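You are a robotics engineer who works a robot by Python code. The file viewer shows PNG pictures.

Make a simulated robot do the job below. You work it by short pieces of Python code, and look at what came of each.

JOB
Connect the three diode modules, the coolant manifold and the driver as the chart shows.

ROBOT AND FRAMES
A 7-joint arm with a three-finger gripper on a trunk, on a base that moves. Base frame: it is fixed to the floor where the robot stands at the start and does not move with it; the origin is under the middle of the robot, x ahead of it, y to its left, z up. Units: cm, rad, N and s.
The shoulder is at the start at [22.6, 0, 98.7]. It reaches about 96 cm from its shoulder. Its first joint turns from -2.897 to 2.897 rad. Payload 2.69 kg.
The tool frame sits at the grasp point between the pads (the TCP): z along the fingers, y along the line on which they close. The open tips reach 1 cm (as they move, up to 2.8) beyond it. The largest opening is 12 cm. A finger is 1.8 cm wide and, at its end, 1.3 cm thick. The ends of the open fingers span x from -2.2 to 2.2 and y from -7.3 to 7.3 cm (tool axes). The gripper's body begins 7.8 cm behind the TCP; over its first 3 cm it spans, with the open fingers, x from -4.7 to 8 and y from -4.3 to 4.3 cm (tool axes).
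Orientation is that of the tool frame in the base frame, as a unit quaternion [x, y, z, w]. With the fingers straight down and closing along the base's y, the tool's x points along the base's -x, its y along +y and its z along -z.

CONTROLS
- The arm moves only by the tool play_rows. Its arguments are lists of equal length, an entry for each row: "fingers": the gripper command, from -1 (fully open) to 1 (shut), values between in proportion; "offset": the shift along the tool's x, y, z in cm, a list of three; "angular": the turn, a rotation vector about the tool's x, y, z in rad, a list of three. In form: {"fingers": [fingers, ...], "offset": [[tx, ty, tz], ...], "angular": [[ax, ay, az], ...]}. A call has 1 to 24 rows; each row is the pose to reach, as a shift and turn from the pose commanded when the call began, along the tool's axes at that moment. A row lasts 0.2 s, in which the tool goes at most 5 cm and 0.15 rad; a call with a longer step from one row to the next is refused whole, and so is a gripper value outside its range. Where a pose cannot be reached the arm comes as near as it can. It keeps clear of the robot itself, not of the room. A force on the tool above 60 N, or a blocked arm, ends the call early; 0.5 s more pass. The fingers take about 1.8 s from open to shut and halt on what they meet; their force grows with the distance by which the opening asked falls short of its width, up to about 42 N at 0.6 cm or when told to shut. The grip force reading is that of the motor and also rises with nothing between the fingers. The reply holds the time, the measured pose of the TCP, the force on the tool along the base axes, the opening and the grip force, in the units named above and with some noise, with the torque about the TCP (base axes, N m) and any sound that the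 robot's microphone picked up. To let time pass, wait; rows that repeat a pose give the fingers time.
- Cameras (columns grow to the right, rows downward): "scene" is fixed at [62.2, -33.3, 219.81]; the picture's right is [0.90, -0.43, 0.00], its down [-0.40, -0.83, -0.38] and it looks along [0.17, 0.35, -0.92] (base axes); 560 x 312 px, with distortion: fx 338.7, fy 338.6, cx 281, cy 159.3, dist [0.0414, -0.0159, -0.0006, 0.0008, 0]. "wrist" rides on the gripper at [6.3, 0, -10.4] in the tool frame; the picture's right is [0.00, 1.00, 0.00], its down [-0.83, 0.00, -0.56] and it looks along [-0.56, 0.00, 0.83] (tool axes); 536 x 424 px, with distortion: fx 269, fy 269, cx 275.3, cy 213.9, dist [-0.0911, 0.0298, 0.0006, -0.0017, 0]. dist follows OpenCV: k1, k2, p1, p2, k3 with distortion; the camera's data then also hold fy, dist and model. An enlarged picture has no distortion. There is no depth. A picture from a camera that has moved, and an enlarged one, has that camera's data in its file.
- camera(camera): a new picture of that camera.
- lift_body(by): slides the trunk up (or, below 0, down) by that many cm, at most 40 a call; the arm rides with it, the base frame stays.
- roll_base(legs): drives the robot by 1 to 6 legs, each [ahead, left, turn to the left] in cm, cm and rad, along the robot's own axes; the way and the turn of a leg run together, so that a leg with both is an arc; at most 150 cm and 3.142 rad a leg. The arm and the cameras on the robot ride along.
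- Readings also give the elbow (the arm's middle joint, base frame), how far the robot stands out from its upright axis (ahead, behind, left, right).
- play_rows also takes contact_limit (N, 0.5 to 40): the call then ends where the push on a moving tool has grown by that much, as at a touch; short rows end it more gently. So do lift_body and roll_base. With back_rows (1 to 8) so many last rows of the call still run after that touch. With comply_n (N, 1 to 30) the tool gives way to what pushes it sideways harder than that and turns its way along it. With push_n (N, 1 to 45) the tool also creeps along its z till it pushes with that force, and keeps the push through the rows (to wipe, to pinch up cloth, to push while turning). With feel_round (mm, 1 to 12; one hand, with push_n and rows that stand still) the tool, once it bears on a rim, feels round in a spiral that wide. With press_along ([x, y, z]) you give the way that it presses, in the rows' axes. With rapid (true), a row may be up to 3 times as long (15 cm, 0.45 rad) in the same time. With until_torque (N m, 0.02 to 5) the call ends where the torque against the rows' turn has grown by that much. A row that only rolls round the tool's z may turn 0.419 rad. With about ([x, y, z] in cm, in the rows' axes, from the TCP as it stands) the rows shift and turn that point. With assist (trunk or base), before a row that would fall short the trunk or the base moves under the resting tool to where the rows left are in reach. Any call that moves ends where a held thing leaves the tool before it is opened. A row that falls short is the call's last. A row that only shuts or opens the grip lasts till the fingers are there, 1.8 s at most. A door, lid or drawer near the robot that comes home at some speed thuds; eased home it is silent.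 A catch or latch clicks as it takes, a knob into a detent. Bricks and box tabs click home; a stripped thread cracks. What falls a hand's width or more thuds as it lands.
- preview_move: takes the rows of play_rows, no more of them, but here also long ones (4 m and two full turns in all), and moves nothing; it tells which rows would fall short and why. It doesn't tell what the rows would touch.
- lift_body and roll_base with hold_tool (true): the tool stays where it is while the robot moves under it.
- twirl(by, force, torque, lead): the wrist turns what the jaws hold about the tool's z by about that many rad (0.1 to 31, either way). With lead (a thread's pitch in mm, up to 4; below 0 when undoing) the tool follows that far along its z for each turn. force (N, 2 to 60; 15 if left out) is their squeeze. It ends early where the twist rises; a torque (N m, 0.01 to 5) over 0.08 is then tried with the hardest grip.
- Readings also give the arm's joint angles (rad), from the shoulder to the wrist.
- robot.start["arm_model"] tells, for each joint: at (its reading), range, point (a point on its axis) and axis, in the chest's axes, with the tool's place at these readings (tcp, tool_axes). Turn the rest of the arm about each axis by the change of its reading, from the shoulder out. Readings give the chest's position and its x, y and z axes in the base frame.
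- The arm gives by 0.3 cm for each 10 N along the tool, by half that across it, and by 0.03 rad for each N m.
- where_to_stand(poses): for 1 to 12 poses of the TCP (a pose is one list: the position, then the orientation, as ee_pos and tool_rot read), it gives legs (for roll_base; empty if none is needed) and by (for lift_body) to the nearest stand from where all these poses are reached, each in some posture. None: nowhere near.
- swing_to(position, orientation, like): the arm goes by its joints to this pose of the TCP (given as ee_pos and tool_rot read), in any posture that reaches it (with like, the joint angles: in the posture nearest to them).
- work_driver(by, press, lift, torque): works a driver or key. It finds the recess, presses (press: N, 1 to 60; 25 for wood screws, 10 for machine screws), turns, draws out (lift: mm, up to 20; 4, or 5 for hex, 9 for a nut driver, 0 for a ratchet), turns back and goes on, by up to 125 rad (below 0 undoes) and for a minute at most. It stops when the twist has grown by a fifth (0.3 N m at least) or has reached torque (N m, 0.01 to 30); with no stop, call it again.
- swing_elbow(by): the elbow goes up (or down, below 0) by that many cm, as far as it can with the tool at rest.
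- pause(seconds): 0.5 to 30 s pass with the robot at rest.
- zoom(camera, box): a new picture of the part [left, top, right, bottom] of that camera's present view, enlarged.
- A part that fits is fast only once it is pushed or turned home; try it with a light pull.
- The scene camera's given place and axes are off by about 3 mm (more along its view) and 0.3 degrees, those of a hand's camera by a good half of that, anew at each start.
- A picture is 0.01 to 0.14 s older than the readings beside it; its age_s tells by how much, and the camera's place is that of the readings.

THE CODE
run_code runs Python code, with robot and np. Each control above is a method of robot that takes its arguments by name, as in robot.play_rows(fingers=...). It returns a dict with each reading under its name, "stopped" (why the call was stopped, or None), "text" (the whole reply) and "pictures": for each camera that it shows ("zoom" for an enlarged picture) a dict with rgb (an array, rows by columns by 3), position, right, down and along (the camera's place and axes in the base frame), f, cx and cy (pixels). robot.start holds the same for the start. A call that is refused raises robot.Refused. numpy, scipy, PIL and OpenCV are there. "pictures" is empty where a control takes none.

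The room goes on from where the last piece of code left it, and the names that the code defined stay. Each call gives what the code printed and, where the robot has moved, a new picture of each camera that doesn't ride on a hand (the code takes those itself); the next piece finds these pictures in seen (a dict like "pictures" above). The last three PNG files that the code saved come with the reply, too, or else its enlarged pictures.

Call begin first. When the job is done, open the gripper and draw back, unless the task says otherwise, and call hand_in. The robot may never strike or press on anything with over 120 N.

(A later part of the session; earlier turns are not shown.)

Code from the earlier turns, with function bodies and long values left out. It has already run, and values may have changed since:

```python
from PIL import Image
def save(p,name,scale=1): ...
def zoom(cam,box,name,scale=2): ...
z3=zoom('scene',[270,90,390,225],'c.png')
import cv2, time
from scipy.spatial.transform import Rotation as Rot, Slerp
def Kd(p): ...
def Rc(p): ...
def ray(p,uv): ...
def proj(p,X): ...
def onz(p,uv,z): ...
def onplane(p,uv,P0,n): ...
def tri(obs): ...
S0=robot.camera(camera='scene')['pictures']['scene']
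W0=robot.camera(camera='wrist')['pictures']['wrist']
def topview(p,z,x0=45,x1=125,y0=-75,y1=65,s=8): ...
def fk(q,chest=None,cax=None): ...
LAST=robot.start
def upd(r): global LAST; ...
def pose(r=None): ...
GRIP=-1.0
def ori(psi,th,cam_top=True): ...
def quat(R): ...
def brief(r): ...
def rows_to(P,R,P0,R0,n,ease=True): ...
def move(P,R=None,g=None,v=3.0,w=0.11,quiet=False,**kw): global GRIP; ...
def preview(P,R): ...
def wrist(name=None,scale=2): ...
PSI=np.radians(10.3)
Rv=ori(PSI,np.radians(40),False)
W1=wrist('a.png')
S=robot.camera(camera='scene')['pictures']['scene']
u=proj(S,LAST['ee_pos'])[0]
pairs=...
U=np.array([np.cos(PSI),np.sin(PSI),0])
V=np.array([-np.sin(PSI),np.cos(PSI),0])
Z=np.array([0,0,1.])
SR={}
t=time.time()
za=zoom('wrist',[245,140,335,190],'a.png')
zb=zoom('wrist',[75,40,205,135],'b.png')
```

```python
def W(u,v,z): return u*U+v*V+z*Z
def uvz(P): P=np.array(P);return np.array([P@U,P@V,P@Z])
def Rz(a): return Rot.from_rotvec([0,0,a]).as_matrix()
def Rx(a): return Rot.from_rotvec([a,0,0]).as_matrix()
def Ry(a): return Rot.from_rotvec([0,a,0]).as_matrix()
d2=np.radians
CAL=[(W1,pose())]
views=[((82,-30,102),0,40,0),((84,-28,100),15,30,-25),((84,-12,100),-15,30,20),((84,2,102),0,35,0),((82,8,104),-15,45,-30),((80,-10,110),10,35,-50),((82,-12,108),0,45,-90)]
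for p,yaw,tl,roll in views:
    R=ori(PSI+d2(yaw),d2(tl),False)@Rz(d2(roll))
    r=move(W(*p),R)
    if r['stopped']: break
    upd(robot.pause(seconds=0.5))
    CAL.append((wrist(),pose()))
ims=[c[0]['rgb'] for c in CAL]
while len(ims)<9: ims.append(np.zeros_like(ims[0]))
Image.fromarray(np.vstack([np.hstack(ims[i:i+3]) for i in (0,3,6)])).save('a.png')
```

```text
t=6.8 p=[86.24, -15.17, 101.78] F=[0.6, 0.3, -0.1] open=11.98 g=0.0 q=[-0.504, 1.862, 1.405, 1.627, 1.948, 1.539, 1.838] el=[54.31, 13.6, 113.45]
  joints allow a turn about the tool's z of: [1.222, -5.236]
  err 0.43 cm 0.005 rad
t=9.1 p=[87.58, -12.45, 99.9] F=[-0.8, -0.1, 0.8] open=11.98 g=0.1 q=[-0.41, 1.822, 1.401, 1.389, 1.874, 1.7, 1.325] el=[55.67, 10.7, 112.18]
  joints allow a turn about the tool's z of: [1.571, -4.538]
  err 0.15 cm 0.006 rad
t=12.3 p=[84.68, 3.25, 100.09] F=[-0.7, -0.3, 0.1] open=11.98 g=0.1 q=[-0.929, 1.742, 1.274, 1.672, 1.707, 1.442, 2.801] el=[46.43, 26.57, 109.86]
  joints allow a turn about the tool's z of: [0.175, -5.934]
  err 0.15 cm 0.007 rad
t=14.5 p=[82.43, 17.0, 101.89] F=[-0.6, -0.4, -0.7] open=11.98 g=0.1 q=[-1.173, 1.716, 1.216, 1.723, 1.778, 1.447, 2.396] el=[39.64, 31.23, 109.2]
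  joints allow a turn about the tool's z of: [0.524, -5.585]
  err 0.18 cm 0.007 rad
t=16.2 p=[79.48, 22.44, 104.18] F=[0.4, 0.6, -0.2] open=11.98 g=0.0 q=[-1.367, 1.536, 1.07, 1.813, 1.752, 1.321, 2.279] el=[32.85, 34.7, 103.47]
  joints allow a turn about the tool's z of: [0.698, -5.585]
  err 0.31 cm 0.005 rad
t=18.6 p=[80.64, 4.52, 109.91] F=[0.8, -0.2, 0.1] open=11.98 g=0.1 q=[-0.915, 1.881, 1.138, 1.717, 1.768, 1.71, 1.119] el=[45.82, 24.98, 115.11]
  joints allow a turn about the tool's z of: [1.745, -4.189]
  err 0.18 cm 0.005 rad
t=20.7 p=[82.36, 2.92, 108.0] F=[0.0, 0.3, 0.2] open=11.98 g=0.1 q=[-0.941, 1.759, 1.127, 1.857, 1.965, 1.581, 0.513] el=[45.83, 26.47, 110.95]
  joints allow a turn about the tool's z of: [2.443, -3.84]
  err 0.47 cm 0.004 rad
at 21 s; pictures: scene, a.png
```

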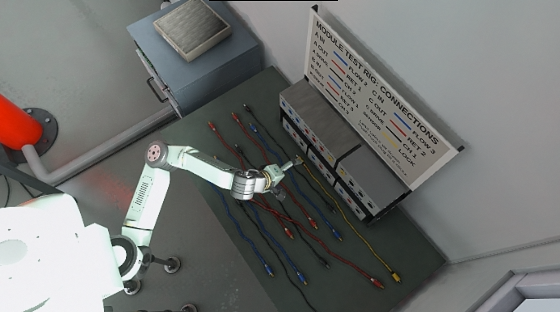

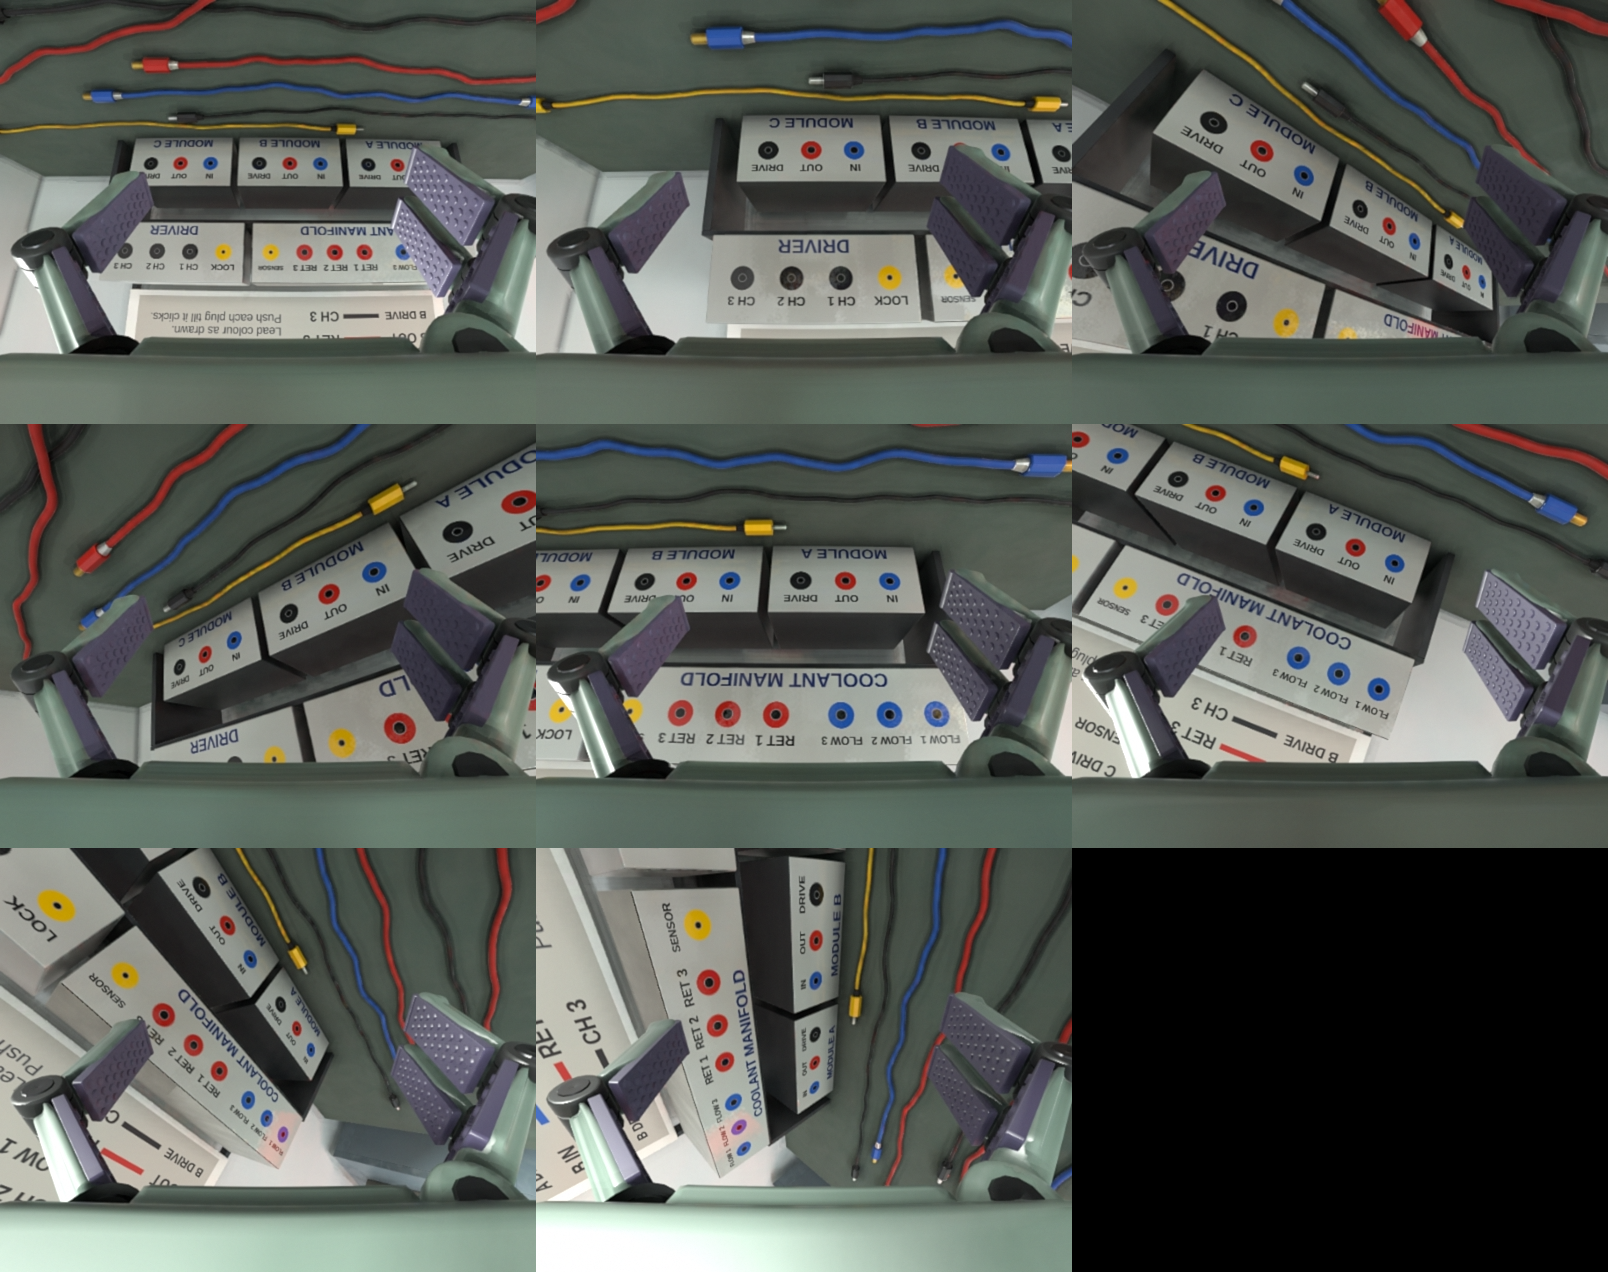

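```python
from scipy.optimize import least_squares
from scipy import ndimage as ndi
SV={'A_IN':10.6,'A_OUT':5.6,'A_DRIVE':0.6,'B_IN':-7.3,'B_OUT':-12.3,'B_DRIVE':-17.3,'C_IN':-25.3,'C_OUT':-30.3,'C_DRIVE':-35.3}
SU={'FLOW1':13.7,'FLOW2':9.2,'FLOW3':4.7,'RET1':-1.3,'RET2':-5.8,'RET3':-10.3,'SENSOR':-15.3,'LOCK':-22.3,'CH1':-27.3,'CH2':-32.3,'CH3':-37.3}
SOCK={k:W(98.25,v,90.0) for k,v in SV.items()};SOCK.update({k:W(98.25,v,104.5) for k,v in SU.items()})
def ring(p,C,rad=1.2):
    C=np.array(C,float)
    if (C-p['position'])@p['along']<3: return None
    img=p['rgb'].astype(np.float32);H,Wd=img.shape[:2]
    for it in range(3):
        a=np.linspace(0,2*np.pi,48,endpoint=False);rr=np.linspace(0.6,1.75,47)
        dirs=np.cos(a)[:,None]*V+np.sin(a)[:,None]*Z
        P=C+dirs[:,None,:]*rr[None,:,None]
        uv=proj(p,P.reshape(-1,3)).reshape(48,47,2).astype(np.float32)
        if uv[...,0].min()<1 or uv[...,1].min()<1 or uv[...,0].max()>Wd-2 or uv[...,1].max()>H-2: return None
        s=np.stack([ndi.map_coordinates(img[...,c],[uv[...,1],uv[...,0]],order=1) for c in range(3)],-1)
        ci=np.median(s[:,6:14].reshape(-1,3),0);co=np.median(s[:,34:42].reshape(-1,3),0)
        if np.linalg.norm(ci-co)<40: return None
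        t=(s-ci)@(co-ci)/np.sum((co-ci)**2)
        pts=[]
        for i in range(48):
            j=[k for k in range(6,45) if t[i,k]<0.5<=t[i,k+1]]
            if not j: continue
            k=j[0];r_=rr[k]+(rr[1]-rr[0])*(0.5-t[i,k])/(t[i,k+1]-t[i,k])
            pts.append((r_*np.cos(a[i]),r_*np.sin(a[i])))
        if len(pts)<30: return None
        pts=np.array(pts)
        f=least_squares(lambda x:np.hypot(pts[:,0]-x[0],pts[:,1]-x[1])-x[2],[0,0,rad],loss='soft_l1',f_scale=0.02)
        C=C+f.x[0]*V+f.x[1]*Z
    if len(pts)<46 or np.std(f.fun)>0.05 or abs(f.x[2]-rad)>0.1: return None
    return proj(p,C)[0],C,f.x[2]
OBS=[]
for i,(p,_) in enumerate(CAL):
    n=0
    for k,C in SOCK.items():
        o=ring(p,C)
        if o is not None: OBS.append((i,k,o[0]));n+=1
    print(i,n)
def corr(p,x):
    q=dict(p);R=Rc(p);q['position']=np.array(p['position'])+R@x[:3];R2=R@Rot.from_rotvec(x[3:6]).as_matrix()
    q['right'],q['down'],q['along']=R2.T;return q
def model(x):
    ps=x[6];u=np.array([np.cos(ps),np.sin(ps),0]);v=np.array([-np.sin(ps),np.cos(ps),0])
    o=W(98.25,-12.3,0)+x[7]*u+x[8]*v
    S={k:o+(vv+12.3)*v+(90+x[9])*Z for k,vv in SV.items()}
    S.update({k:o+(vv+12.3+x[11])*v+x[12]*u+(104.5+x[10])*Z for k,vv in SU.items()});return S
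def res(x):
    S=model(x);cs=[corr(c[0],x) for c in CAL]
    return np.concatenate([proj(cs[i],S[k])[0]-uv for i,k,uv in OBS])
x0=np.zeros(13);x0[6]=PSI
f=least_squares(res,x0,loss='soft_l1',f_scale=0.3);print(f.x,np.degrees(f.x[3:7]),np.std(f.fun))
rs=f.fun.reshape(-1,2)
for i in range(len(CAL)): m=[j for j,o in enumerate(OBS) if o[0]==i];print(i,rs[m].mean(0),rs[m].std(0))
for k in SOCK: m=[j for j,o in enumerate(OBS) if o[1]==k];print(k,len(m),rs[m].mean(0))
print(np.sqrt(np.diag(np.linalg.inv(f.jac.T@f.jac)))*np.std(f.fun))
```

```text
0 15
1 9
2 11
3 9
4 13
5 13
6 13
7 1
[ 0.08   0.379 -0.024  0.002 -0.001  0.006  0.175  0.203  0.097  0.28   0.24  -0.071  0.044] [ 0.129 -0.063  0.315 10.038] 0.5742342710570237
0 [0.145 0.103] [0.257 0.214]
1 [-0.065  0.774] [0.334 0.199]
2 [-0.337 -0.09 ] [0.367 0.174]
3 [-0.466 -1.174] [0.327 0.326]
4 [0.479 0.581] [0.366 0.42 ]
5 [-0.069 -0.726] [0.337 0.334]
6 [-0.043  0.017] [0.334 0.247]
7 [0.544 1.815] [0. 0.]
A_IN 3 [-0.303 -0.119]
A_OUT 5 [-0.253 -0.08 ]
A_DRIVE 6 [-0.357 -0.244]
B_IN 7 [0.278 0.022]
B_OUT 6 [ 0.263 -0.03 ]
B_DRIVE 7 [0.191 0.054]
C_IN 6 [-0.035  0.093]
C_OUT 4 [-0.246  0.02 ]
C_DRIVE 4 [-0.407  0.002]
FLOW1 3 [ 0.027 -0.562]
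FLOW2 3 [ 0.363 -0.31 ]
FLOW3 3 [ 0.32  -0.323]
RET1 4 [ 0.324 -0.141]
RET2 3 [0.244 0.249]
RET3 5 [ 0.1  -0.33]
SENSOR 5 [-0.009 -0.061]
LOCK 4 [-0.354  0.068]
CH1 3 [-0.4    0.345]
CH2 2 [-0.063  0.635]
CH3 1 [-0.581  1.108]
[0.079 0.111 0.116 0.002 0.002 0.002 0.003 0.065 0.04  0.127 0.127 0.032 0.056]
at 21 s; pictures: none, as the robot has not moved
```

```python
for p,(P,R) in CAL:
    print(R.T@(p['position']-P), Rot.from_matrix(R.T@Rc(p)).as_rotvec(), p['age_s'])
names=list(SOCK)
def res2(x):
    S=model(x[:13]);cs=[corr(corr(c[0],x[:6]),x[13+6*i:19+6*i]) for i,c in enumerate(CAL)]
    e=np.concatenate([proj(cs[i],S[k])[0]-uv for i,k,uv in OBS])/0.1
    pr=x[13:].reshape(-1,6)/np.array([.05,.05,.05,.003,.003,.003])
    return np.concatenate([e,pr.ravel(),x[:3]/0.2,x[3:6]/0.004])
f2=least_squares(res2,np.concatenate([f.x,np.zeros(6*len(CAL))]))
print(f2.x[:13],np.degrees(f2.x[6]));print(np.std(f2.fun[:2*len(OBS)])*0.1)
print(f2.x[13:].reshape(-1,6)*[1,1,1,1000,1000,1000])
```

```text
[  6.244  -0.025 -10.433] [-0.464 -0.458  1.517] 0.047
[  6.404   0.088 -10.336] [-0.464 -0.461  1.515] 0.029
[  6.149   0.104 -10.335] [-0.465 -0.461  1.516] 0.019
[  6.195  -0.071 -10.345] [-0.463 -0.46   1.516] 0.037
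[  6.321  -0.029 -10.441] [-0.46  -0.462  1.519] 0.027
[  6.262  -0.027 -10.586] [-0.463 -0.46   1.514] 0.036
[  6.299  -0.01  -10.26 ] [-0.464 -0.46   1.516] 0.042
[  6.367  -0.252 -10.371] [-0.463 -0.461  1.518] 0.032
[ 0.052  0.288  0.015  0.001  0.001  0.002  0.181  0.21   0.085  0.214  0.175 -0.023  0.068] 10.377734228185219
0.13718011152468543
[[ 0.021 -0.036  0.11  -0.531 -0.583  0.265]
 [-0.097  0.087  0.001 -0.487  2.307  1.656]
 [-0.089  0.022 -0.058  1.054  0.492  0.302]
 [ 0.002 -0.101 -0.003  0.51  -2.156  0.6  ]
 [ 0.07   0.011 -0.032 -0.011 -0.832 -2.744]
 [ 0.022 -0.053  0.068  2.878 -0.808  1.074]
 [ 0.059  0.05  -0.11   1.062  0.007  0.546]
 [ 0.015  0.037  0.026 -3.995  2.089 -0.641]]
at 21 s; pictures: none, as the robot has not moved
```

```python
RC0=np.array([[0,1,0],[-0.8312,0,-0.5561],[-0.5561,0,0.8312]]).T;RC0=Rot.from_matrix(RC0).as_matrix();TC0=np.array([6.3,0,-10.4])
def camfrom(p,PR,x):
    P,R=PR;q=dict(p);q['position']=P+R@(TC0+x[:3]);R2=R@RC0@Rot.from_rotvec(x[3:6]).as_matrix()
    q['right'],q['down'],q['along']=R2.T;return q
def res(x):
    S=model(x);cs=[camfrom(c[0],c[1],x) for c in CAL]
    return np.concatenate([proj(cs[i],S[k])[0]-uv for i,k,uv in OBS])
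f=least_squares(res,x0,loss='soft_l1',f_scale=0.3);print(f.x,np.degrees(f.x[3:7]),np.std(f.fun))
rs=f.fun.reshape(-1,2)
for i in range(len(CAL)): m=[j for j,o in enumerate(OBS) if o[0]==i];print(i,rs[m].mean(0),rs[m].std(0))
for k in SOCK: m=[j for j,o in enumerate(OBS) if o[1]==k];print(k,len(m),rs[m].mean(0))
print(np.sqrt(np.diag(np.linalg.inv(f.jac.T@f.jac)))*np.std(f.fun))
for i in range(4):
    p=wrist();P,R=pose();print(R.T@(p['position']-P), Rot.from_matrix(R.T@Rc(p)).as_rotvec())
```

```text
[-0.352  0.019 -0.008  0.003  0.004 -0.001  0.181  0.445  0.066  0.047  0.063 -0.025  0.025] [ 0.175  0.223 -0.058 10.342] 0.5526030785325173
0 [0.308 0.193] [0.374 0.122]
1 [ 0.785 -0.025] [0.155 0.122]
2 [-0.063  0.886] [0.256 0.352]
3 [-0.37  -0.531] [0.684 0.354]
4 [-0.708  0.12 ] [0.363 0.228]
5 [ 0.08  -0.105] [0.275 0.259]
6 [ 0.02  -0.551] [0.141 0.235]
7 [-2.257  0.21 ] [0. 0.]
A_IN 3 [-0.514 -0.063]
A_OUT 5 [-0.47  -0.137]
A_DRIVE 6 [-0.776 -0.074]
B_IN 7 [-0.003  0.011]
B_OUT 6 [-0.005  0.085]
B_DRIVE 7 [0.09 0.07]
C_IN 6 [0.051 0.177]
C_OUT 4 [0.443 0.311]
C_DRIVE 4 [0.591 0.365]
FLOW1 3 [-0.004 -0.2  ]
FLOW2 3 [ 0.175 -0.043]
FLOW3 3 [-0.007 -0.15 ]
RET1 4 [-0.023  0.017]
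RET2 3 [-0.232  0.013]
RET3 5 [-0.291 -0.208]
SENSOR 5 [-0.526 -0.228]
LOCK 4 [ 0.359 -0.075]
CH1 3 [0.442 0.233]
CH2 2 [0.824 0.053]
CH3 1 [1.001 0.096]
[0.06  0.064 0.12  0.002 0.002 0.001 0.002 0.054 0.039 0.105 0.108 0.028 0.051]
[  6.367  -0.252 -10.371] [-0.463 -0.461  1.518]
[  6.367  -0.252 -10.371] [-0.463 -0.461  1.518]
[  6.367  -0.252 -10.371] [-0.463 -0.461  1.518]
[  6.367  -0.252 -10.371] [-0.463 -0.461  1.518]
at 21 s; pictures: none, as the robot has not moved
```

```python
HE=f2.x[:6].copy()
def gcmd(op): return float(np.clip(1-2*op/12,-1,1))
def grip(op=None,g=None,n=1,quiet=False):
    global GRIP
    GRIP=gcmd(op) if g is None else g
    r=upd(robot.play_rows(fingers=[GRIP]*n,offset=[[0,0,0]]*n,angular=[[0,0,0]]*n))
    if not quiet: brief(r)
    return r
P=W(78,-18,118)
y=np.array(S0['position'])-(P-10*U);y/=np.linalg.norm(y)
Rn=pose()[1];print(Rn[:,1],y)
if Rn[:,1]@y<0: y=-y
z=U-y*(U@y);z/=np.linalg.norm(z);R=np.array([np.cross(y,z),y,z]).T
print(preview(P,R))
move(P,R);grip(1.7)
S=robot.camera(camera='scene')['pictures']['scene']
P,R=pose()
u=proj(S,P-9*R[:,2])[0]
zs=robot.zoom(camera='scene',box=[int(u[0]-55),int(u[1]-38),int(u[0]+55),int(u[1]+38)])['pictures']['zoom']
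def planeview(p,O,ex,ey,xr,yr,s,grid=1.0):
    xs=np.arange(xr[0],xr[1],1/s);ys=np.arange(yr[1],yr[0],-1/s)
    X,Y=np.meshgrid(xs,ys);Pp=O+X[...,None]*ex+Y[...,None]*ey
    uv=proj(p,Pp.reshape(-1,3)).reshape(X.shape+(2,)).astype(np.float32)
    im=cv2.remap(p['rgb'],uv[...,0],uv[...,1],cv2.INTER_CUBIC)
    if grid:
        ov=im.copy()
        for x in np.arange(np.ceil(xr[0]/grid)*grid,xr[1],grid):
            c=int(round((x-xr[0])*s));cv2.line(ov,(c,0),(c,im.shape[0]),(255,255,0) if abs(x)<1e-6 else (0,255,255),1)
        for y in np.arange(np.ceil(yr[0]/grid)*grid,yr[1],grid):
            c=int(round((yr[1]-y)*s));cv2.line(ov,(0,c),(im.shape[1],c),(255,255,0) if abs(y)<1e-6 else (0,255,255),1)
        im=cv2.addWeighted(im,0.7,ov,0.3,0)
        for x in np.arange(np.ceil(xr[0]/grid)*grid,xr[1],grid): cv2.putText(im,f'{x:g}',(int((x-xr[0])*s)+2,12),0,0.4,(255,255,0),1)
        for y in np.arange(np.ceil(yr[0]/grid)*grid,yr[1],grid): cv2.putText(im,f'{y:g}',(2,int((yr[1]-y)*s)-2),0,0.4,(255,255,0),1)
    return im
Image.fromarray(planeview(zs,P,R[:,2],R[:,0],(-26,5),(-10,11),38)).save('a.png')
wrist('b.png');
```

```text
[-0.698 -0.127 -0.705] [-0.075 -0.262  0.962]
every row is in reach
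t=23.4 p=[80.21, -3.85, 117.83] F=[0.1, 0.4, -0.1] open=11.98 g=0.0 q=[-0.99, 1.908, 1.34, 2.25, 2.859, 1.452, 0.197] el=[43.89, 26.27, 115.69]
  joints allow a turn about the tool's z of: [2.967, -3.142]
  err 0.31 cm 0.005 rad
t=24.9 p=[80.2, -3.86, 117.82] F=[-0.3, -0.4, 0.2] open=1.75 g=0.1 q=[-0.99, 1.906, 1.34, 2.25, 2.859, 1.452, 0.197] el=[43.88, 26.25, 115.05]
  mean force: [-0.05, 0.08, 0.08] | joints allow a turn about the tool's z of: [2.967, -3.142]
at 25 s; pictures: scene, a.png, b.png
```

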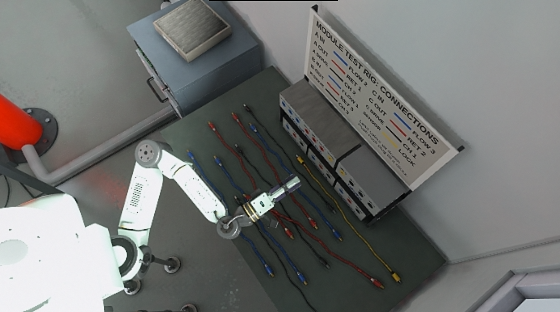

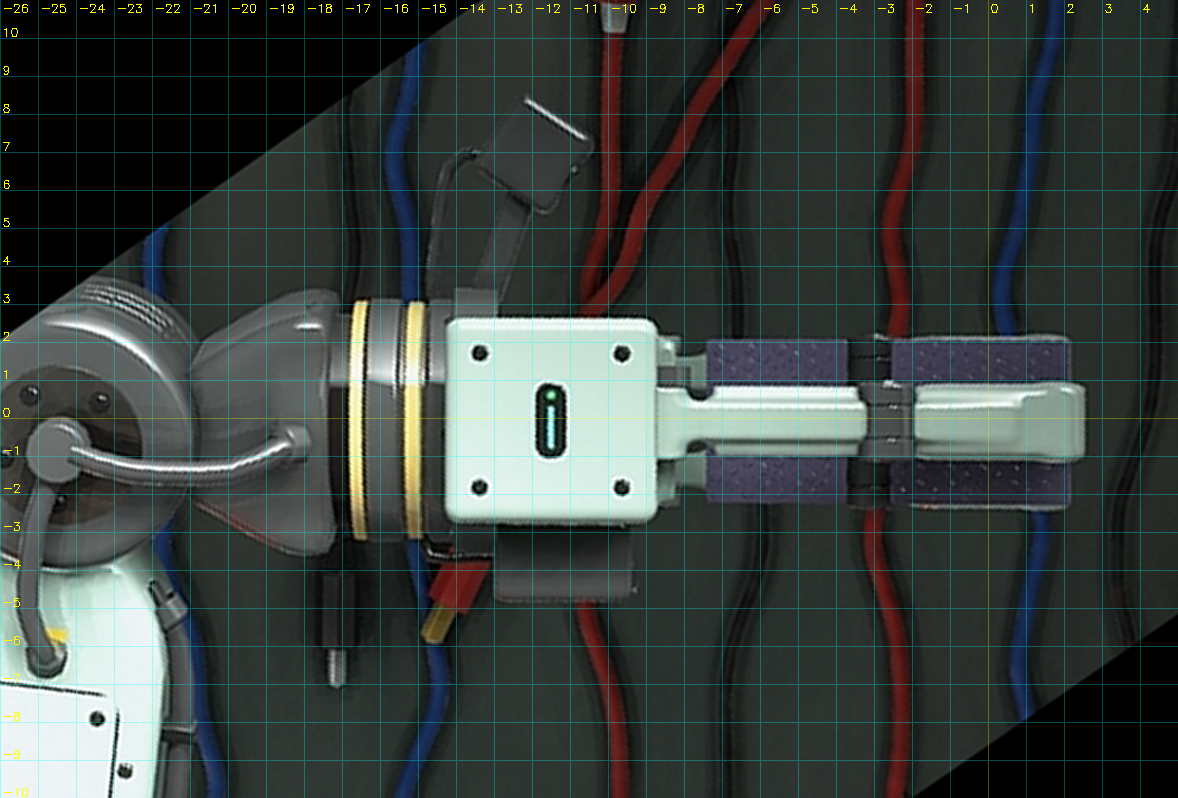

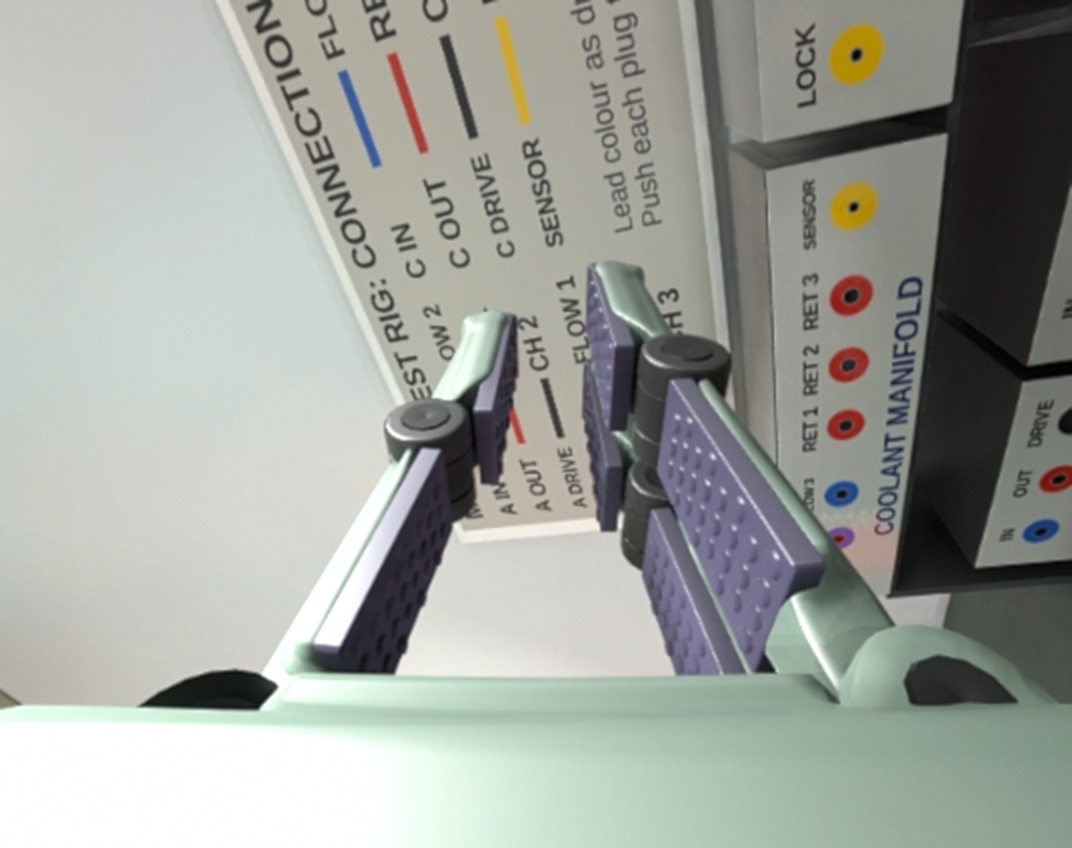

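```python
P=W(70,-18,120)
y=np.array(S0['position'])-(P-10*U);y/=np.linalg.norm(y)
x=-y;z=U-x*(U@x);z/=np.linalg.norm(z);R=np.array([x,np.cross(z,x),z]).T
print(preview(P,R))
move(P,R)
S=robot.camera(camera='scene')['pictures']['scene']
P,R=pose()
u=proj(S,P-9*R[:,2])[0]
zs=robot.zoom(camera='scene',box=[int(u[0]-55),int(u[1]-38),int(u[0]+55),int(u[1]+38)])['pictures']['zoom']
Image.fromarray(planeview(zs,P,R[:,2],R[:,1],(-26,5),(-10,11),38)).save('a.png')
Image.fromarray(np.vstack([planeview(zb,W(82,-28.2,86.4),V,U,(-5,5),(-2.5,2.5),100,0.5),planeview(zb,W(91.6,-27.4,86.3),V,U,(-5,5),(-2.5,2.5),100,0.5)])).save('b.png')
```

```text
every row is in reach
t=28.3 p=[72.17, -5.02, 120.33] F=[-0.3, -0.1, -0.6] open=1.73 g=0.1 q=[-1.047, 1.983, 1.124, 2.407, 2.583, 1.613, 1.794] el=[41.69, 26.33, 118.54]
  joints allow a turn about the tool's z of: [1.222, -5.236]
  err 0.38 cm 0.005 rad
at 28 s; pictures: scene, a.png, b.png
```

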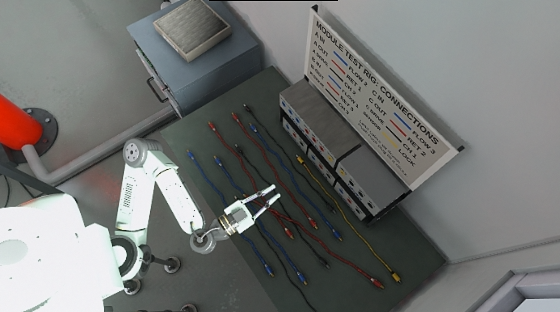

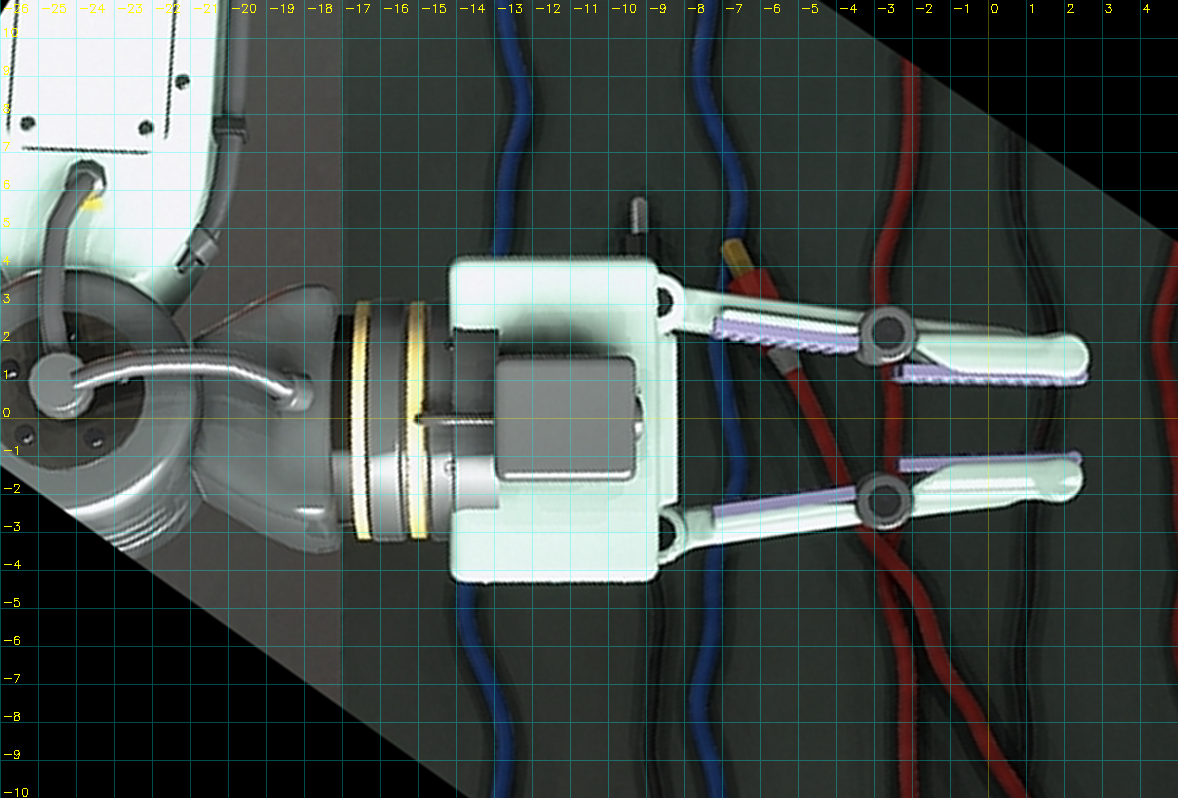

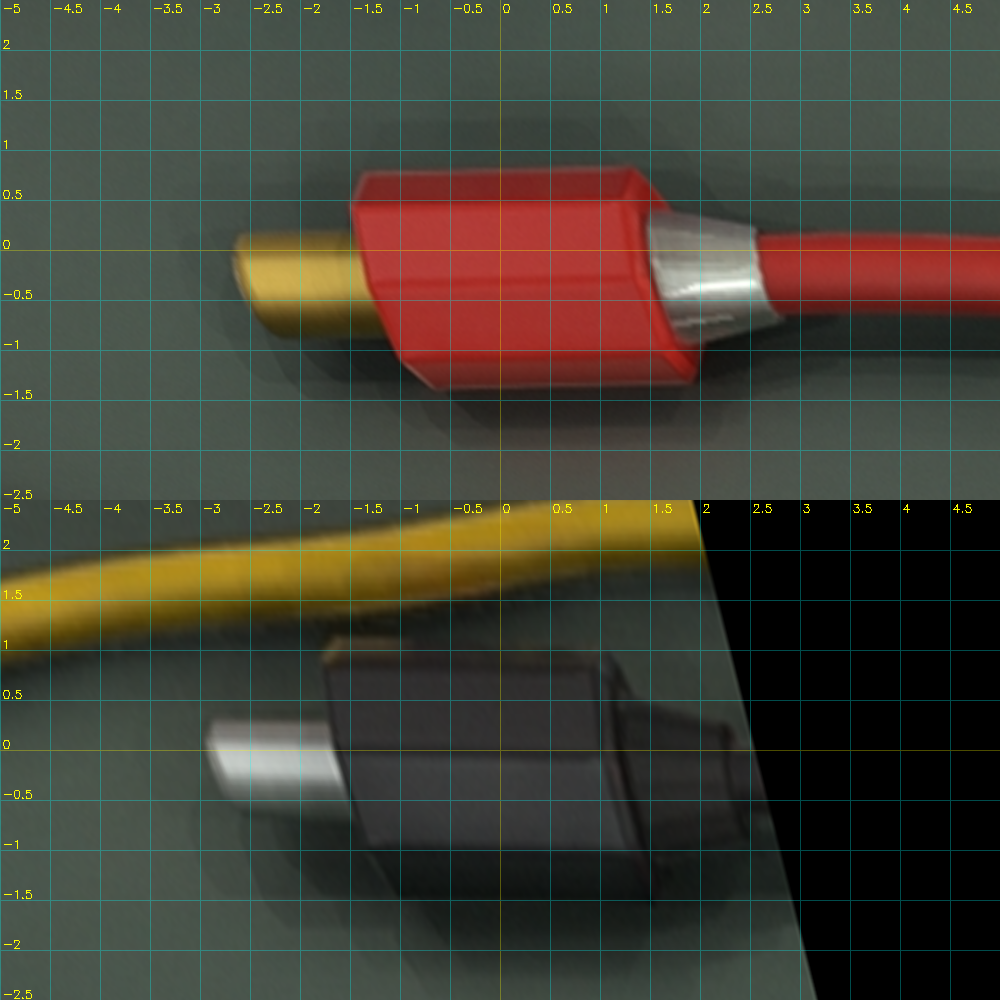

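```python
for nm,uv in dict(footR=(200,122),footL=(460,78),skirt1=(135,0),skirt2=(212,215)).items(): print(nm,uvz(onz(W0,uv,2)))
for nm,uv in dict(tl=(160,131),tr=(274,66),br=(447,260),bl=(280,312),r=(393,312)).items(): print(nm,uvz(onz(S0,uv,85.5)))
r=move(W(62,-14,120),ori(PSI,d2(25),False))
q=np.array(LAST['joint angles']);ql=q.copy();ql[4]-=np.pi;ql[5]*=-1;ql[6]-=np.pi
print(ql,fk(ql,LAST['chest position'],LAST['chest axes'])[0],fk(q,LAST['chest position'],LAST['chest axes'])[0],LAST['ee_pos'])
for s in np.linspace(0,1,9): print(uvz(fk(q+(ql-q)*s,LAST['chest position'],LAST['chest axes'])[0]))
```

```text
footR [ 56.946 -63.155   2.   ]
footL [56.967 38.626  2.   ]
skirt1 [ 14.115 -71.823   2.   ]
skirt2 [101.035 -71.788   2.   ]
tl [52.601 43.852 85.5  ]
tr [113.969  42.993  85.5  ]
br [114.653 -68.813  85.5  ]
bl [ 52.854 -46.54   85.5  ]
r [ 85.748 -70.122  85.5  ]
t=31.0 p=[63.36, -2.84, 119.93] F=[-0.1, 0.4, -0.1] open=1.73 g=0.0 q=[-0.974, 2.066, 0.796, 1.827, 1.271, 1.96, 1.911] el=[42.04, 23.92, 122.2]
  joints allow a turn about the tool's z of: [1.047, -4.887]
  err 0.22 cm 0.008 rad
[-0.974  2.066  0.796  1.827 -1.871 -1.96  -1.231] [ 63.264  -2.809 119.941] [ 63.267  -2.805 119.937] [63.36, -2.84, 119.93]
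[ 61.746 -14.072 119.937]
[ 55.274 -26.827 121.807]
[ 48.351 -34.98  131.066]
[ 47.405 -37.026 143.649]
[ 54.307 -34.554 152.405]
[ 64.895 -30.308 151.895]
[ 71.972 -25.908 142.204]
[ 70.587 -20.947 129.03 ]
[ 61.742 -14.076 119.941]
at 31 s; pictures: scene
```

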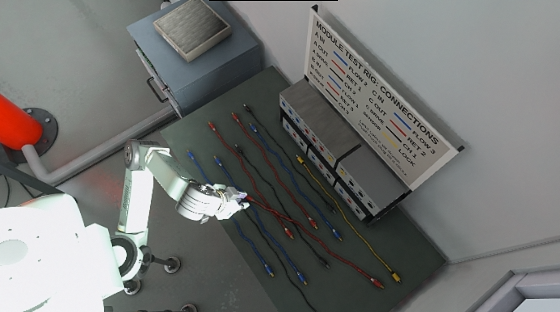

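```python
def swingq(qt):
    P,R,_,_=fk(qt,LAST['chest position'],LAST['chest axes'])
    r=upd(robot.swing_to(position=P.tolist(),orientation=quat(R),like=list(map(float,qt))));brief(r);return r
qm=np.array([-0.974,1.9,1.0,1.6,1.3,0.5,1.9])
qm2=np.array([-0.974,1.9,1.0,1.6,-1.8,-0.5,-1.2])
qe=np.array([-0.974,1.95,1.0,1.7,-1.7,-1.6,-1.2])
for qq in (qm,qm2,qe): print(uvz(fk(qq,LAST['chest position'],LAST['chest axes'])[0]))
for qq in (qm,qm2,qe):
    try: swingq(qq)
    except robot.Refused as e: print('refused',e);break
```

```text
[ 80.287 -25.52  136.051]
[ 80.658 -25.244 136.122]
[ 74.8   -14.821 115.643]
t=33.7 p=[83.56, -10.75, 136.05] F=[-0.5, 0.2, 0.2] open=1.73 g=0.0 q=[-1.091, 2.096, 1.168, 1.607, 0.838, 0.298, 2.166] el=[39.45, 25.53, 121.63]
t=38.1 p=[83.75, -10.49, 136.04] F=[-0.6, 0.2, -0.7] open=1.73 g=0.1 q=[-1.018, 1.965, 1.058, 1.607, -1.897, -0.428, -1.18] el=[42.42, 25.99, 118.18]
t=40.2 p=[76.18, -1.18, 115.58] F=[0.2, -0.2, 0.1] open=1.73 g=0.1 q=[-1.004, 1.993, 1.031, 1.702, -1.745, -1.55, -1.194] el=[42.49, 25.62, 118.97]
at 40 s; pictures: scene
```

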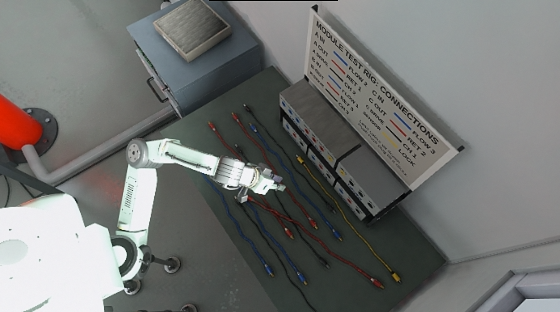

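```python
def base_uv():
    x,y,h=LAST['robot x, y, heading'];return uvz([x,y,0])[:2],h
def base_to(u,v,h=None,**kw):
    x,y,h0=LAST['robot x, y, heading'];h=PSI if h is None else h
    legs=[]
    if abs(h-h0)>0.02: legs.append([0,0,h-h0]);h0=h
    d=W(u,v,0)[:2]-[x,y];c,s=np.cos(h0),np.sin(h0)
    legs.append([c*d[0]+s*d[1],-s*d[0]+c*d[1],0])
    r=upd(robot.roll_base(legs=legs,**kw));brief(r);print('  base',base_uv(),'tool',uvz(r['ee_pos']));return r
move(W(62,-22,114),ori(PSI-d2(10),d2(20),False))
base_to(19,-27)
grip(8)
p=wrist('a.png')
for k,C in model(f2.x).items():
    o=ring(p,C)
    if o is not None: print(k,uvz(o[1]-C),o[2])
```

```text
t=41.7 p=[65.08, -10.51, 113.98] F=[0.6, 0.2, 0.2] open=1.73 g=0.0 q=[-0.829, 2.075, 0.979, 1.847, -1.908, -1.805, -1.211] el=[45.45, 20.36, 121.51]
  joints allow a turn about the tool's z of: [4.189, -1.745]
  err 0.16 cm 0.011 rad
t=45.2 p=[89.51, -23.2, 113.96] F=[-0.4, 0.5, 0.2] open=1.73 g=0.0 q=[-0.829, 2.072, 0.977, 1.847, -1.908, -1.806, -1.203] el=[64.98, 4.18, 121.29]
  base (array([ 18.95 , -27.268]), 0.163) tool [ 83.919 -38.831 113.96 ]
t=46.4 p=[89.59, -23.26, 114.03] F=[-0.6, 0.1, 0.0] open=7.96 g=0.0 q=[-0.829, 2.072, 0.977, 1.847, -1.908, -1.805, -1.203] el=[65.03, 4.25, 121.65]
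  mean force: [0.24, 0.05, 0.0] | joints allow a turn about the tool's z of: [4.189, -1.745]
B_IN [ 0.    -0.025 -0.396] 1.1815379307148854
B_OUT [ 0.    -0.052 -0.39 ] 1.1715903851265421
B_DRIVE [ 0.    -0.063 -0.383] 1.1718799529676496
C_OUT [ 0.    -0.084 -0.349] 1.1721556813064031
C_DRIVE [-0.    -0.106 -0.349] 1.1710427470119495
SENSOR [-0.     0.098 -0.34 ] 1.1639101529257445
CH2 [-0.    -0.007 -0.314] 1.1870964827530137
CH3 [ 0.    -0.04  -0.306] 1.1919527049155236
at 46 s; pictures: scene, a.png
```

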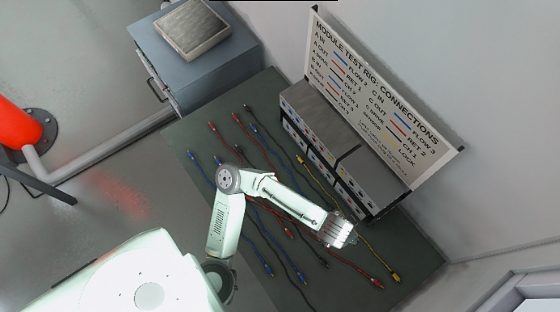

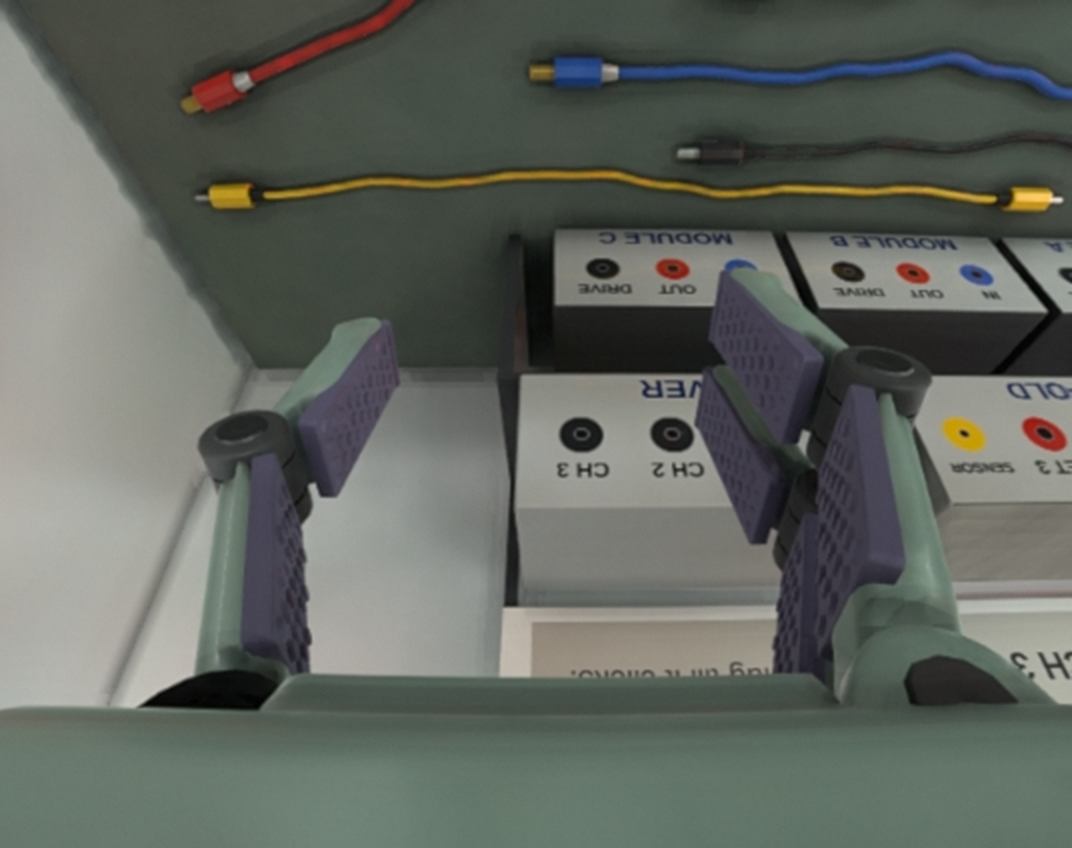

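```python
R=ori(PSI-d2(90),0,False)
print(preview(W(90,-56,108),R),preview(W(99,-57,92),R))
move(W(88,-56,108),R,g=gcmd(3.0))
move(W(99,-57,92),R)
move(W(99,-57,90),R)
r=move(W(99,-57,86.5),R,v=0.2,contact_limit=2.0)
print(uvz(r['ee_pos']),r['text'])
```

```text
every row is in reach every row is in reach
t=49.9 p=[96.34, -39.62, 108.07] F=[-0.2, 0.0, 0.7] open=2.95 g=0.1 q=[-0.162, 1.916, 1.211, 1.306, -1.84, -1.993, 0.291] el=[78.43, -12.16, 116.27]
  joints allow a turn about the tool's z of: [2.618, -3.316]
  err 0.37 cm 0.004 rad
t=51.8 p=[107.81, -38.08, 91.91] F=[0.8, -0.2, -0.3] open=2.95 g=0.1 q=[-0.082, 1.745, 1.478, 1.054, -1.676, -1.738, 0.576] el=[81.08, -14.43, 109.0]
  joints allow a turn about the tool's z of: [2.443, -3.491]
  err 0.38 cm 0.007 rad
t=52.4 p=[107.52, -38.52, 90.14] F=[-0.1, -0.2, 0.7] open=2.95 g=0.1 q=[-0.089, 1.716, 1.482, 1.082, -1.66, -1.714, 0.55] el=[81.3, -14.33, 108.02]
  joints allow a turn about the tool's z of: [2.443, -3.491]
  err 0.21 cm 0.004 rad
t=55.4 p=[107.68, -38.41, 87.85] F=[-0.1, 0.8, -0.5] open=2.95 g=0.1 q=[-0.099, 1.686, 1.51, 1.105, -1.649, -1.676, 0.543] el=[81.35, -13.87, 107.23]
  STOPPED: stopped in row 13: the force on the tool changed by as much as was asked; the commanded pose now lies on the row's line, as far along as the tool got
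  joints allow a turn about the tool's z of: [2.443, -3.491] | stopped in row 13: the force on the tool changed by as much as was asked; the commanded pose now lies on the row's line, as far along as the tool got
  err 1.35 cm 0.005 rad
[ 99.077 -57.044  87.85 ] clock: 55.4
ee_pos: [107.68, -38.41, 87.85]
tool_rot: [0.64, 0.768, -0.002, 0.001]
contact_force: [-0.1, 0.8, -0.5]
wrist_torque: [0.02, 0.01, 0.01]
opening: 2.95
gripper_force: 0.1
joint angles: [-0.099, 1.686, 1.51, 1.105, -1.649, -1.676, 0.543]
elbow: [81.35, -13.87, 107.23]
joints allow a turn about the tool's z of: [2.443, -3.491]
trunk travel left (down, up): [-60.5, 0.9]
robot x, y, heading: [23.55, -23.47, 0.163]
stands out: [85.4, 30.6, 30.6, 33.4]
chest position: [36.12, -21.64, 102.85]
chest axes: [[0.9861, 0.1663, 0.0], [-0.1663, 0.9861, 0.0], [0.0, 0.0, 1.0]]
stopped in row 13: the force on the tool changed by as much as was asked; the commanded pose now lies on the row's line, as far along as the tool got
at 55 s; pictures: scene
```

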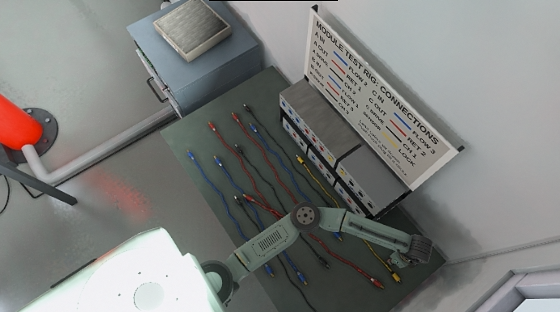

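```python
def step(dw=(0,0,0),rw=(0,0,0),n=1,hold=2,**kw):
    P0,R0=pose();d=R0.T@np.array(dw,float);w=R0.T@np.array(rw,float)
    s=list(np.arange(1,n+1)/n)+[1]*hold
    return upd(robot.play_rows(fingers=[GRIP]*len(s),offset=[(d*k).tolist() for k in s],angular=[(w*k).tolist() for k in s],**kw))
for i in range(4):
    r=step((0,0,-0.05),hold=3);print(uvz(r['ee_pos']),r.get('mean force'))
    if r['mean force'][2]>5: break
for i in range(6):
    r=step((0,0,0.1),hold=3);print(uvz(r['ee_pos']),r.get('mean force'))
for d in [U*0.1]*3+[-U*0.1]*3+[V*0.1]*3+[-V*0.1]*3:
    r=step(d,hold=2);print(uvz(r['ee_pos']),r['tool_rot'])
```

```text
[ 99.09  -57.027  87.85 ] [0.15, -0.95, 1.86]
[ 99.081 -57.025  87.84 ] [-0.09, -0.62, 3.78]
[ 99.081 -57.025  87.84 ] [0.26, -0.84, 3.96]
[ 99.081 -57.025  87.84 ] [0.76, -0.71, 4.05]
[ 99.081 -57.025  87.84 ] [0.47, -0.22, 4.43]
[ 99.12 -56.92  87.81] [-0.1, -1.14, 2.65]
[ 99.122 -56.91   87.81 ] [0.2, -0.74, 0.18]
[ 99.057 -56.929  88.16 ] [0.05, -0.1, -0.02]
[ 99.107 -56.989  88.16 ] [0.22, -0.26, 0.19]
[ 99.179 -57.043  88.17 ] [0.25, 0.1, -0.23]
[ 99.333 -56.979  88.19 ] [0.641, 0.768, -0.002, 0.001]
[ 99.53  -57.066  88.31 ] [0.641, 0.768, -0.002, 0.001]
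[ 99.563 -56.889  88.31 ] [0.641, 0.768, -0.002, 0.001]
[ 99.323 -56.977  88.4  ] [0.641, 0.768, -0.002, 0.001]
[ 99.273 -56.694  88.23 ] [0.641, 0.768, -0.002, 0.001]
[ 99.076 -56.882  88.2  ] [0.641, 0.768, -0.002, 0.001]
[ 99.138 -56.822  88.15 ] [0.641, 0.768, -0.002, 0.001]
[ 99.129 -56.647  88.19 ] [0.64, 0.768, -0.002, 0.001]
[ 99.176 -56.554  88.24 ] [0.641, 0.768, -0.002, 0.001]
[ 99.11  -56.583  88.17 ] [0.641, 0.768, -0.002, 0.001]
[ 99.1   -56.581  88.17 ] [0.641, 0.768, -0.002, 0.001]
[ 99.03  -56.853  88.06 ] [0.641, 0.768, -0.002, 0.001]
at 73 s; pictures: scene
```

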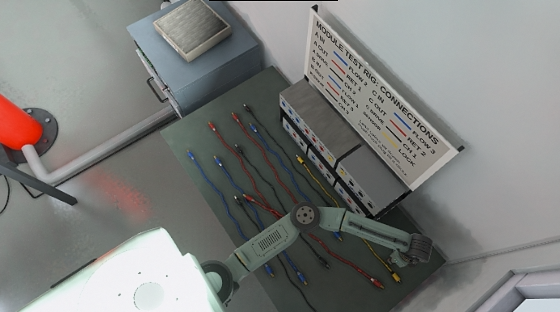

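```python
TIP=2.4;ZT=87.85-TIP
R=ori(PSI-d2(90),0,False)
move(W(99,-57,93),R,quiet=True)
move(W(94.5,-61.5,93),R,g=gcmd(4.5))
upd(robot.pause(seconds=0.5))
p=wrist('a.png')
def zoomat(X,half=50,cam='wrist',base=None):
    b=base or robot.camera(camera=cam)['pictures'][cam]
    u=proj(b,X)[0];H,Wd=b['rgb'].shape[:2];hv=half*H/Wd
    cx=np.clip(u[0],half,Wd-half);cy=np.clip(u[1],hv,H-hv)
    return robot.zoom(camera=cam,box=[int(cx-half),int(cy-hv),int(cx+half),int(cy+hv)])['pictures']['zoom']
pz=zoomat(W(94.5,-62.3,ZT+0.8),60,base=p);save(pz,'b.png',2)
Image.fromarray(planeview(pz,W(94.5,-62.3,ZT+0.8),V,U,(-5,5),(-3,3),100,0.5)).save('c.png')
```

```text
t=74.8 p=[103.78, -43.61, 93.05] F=[0.8, 1.3, 0.4] open=4.44 g=0.1 q=[-0.037, 1.747, 1.447, 1.168, -1.681, -1.752, 0.405] el=[81.26, -16.28, 109.83]
  joints allow a turn about the tool's z of: [2.443, -3.491]
  err 0.20 cm 0.007 rad
at 75 s; pictures: scene, a.png, b.png, c.png
```

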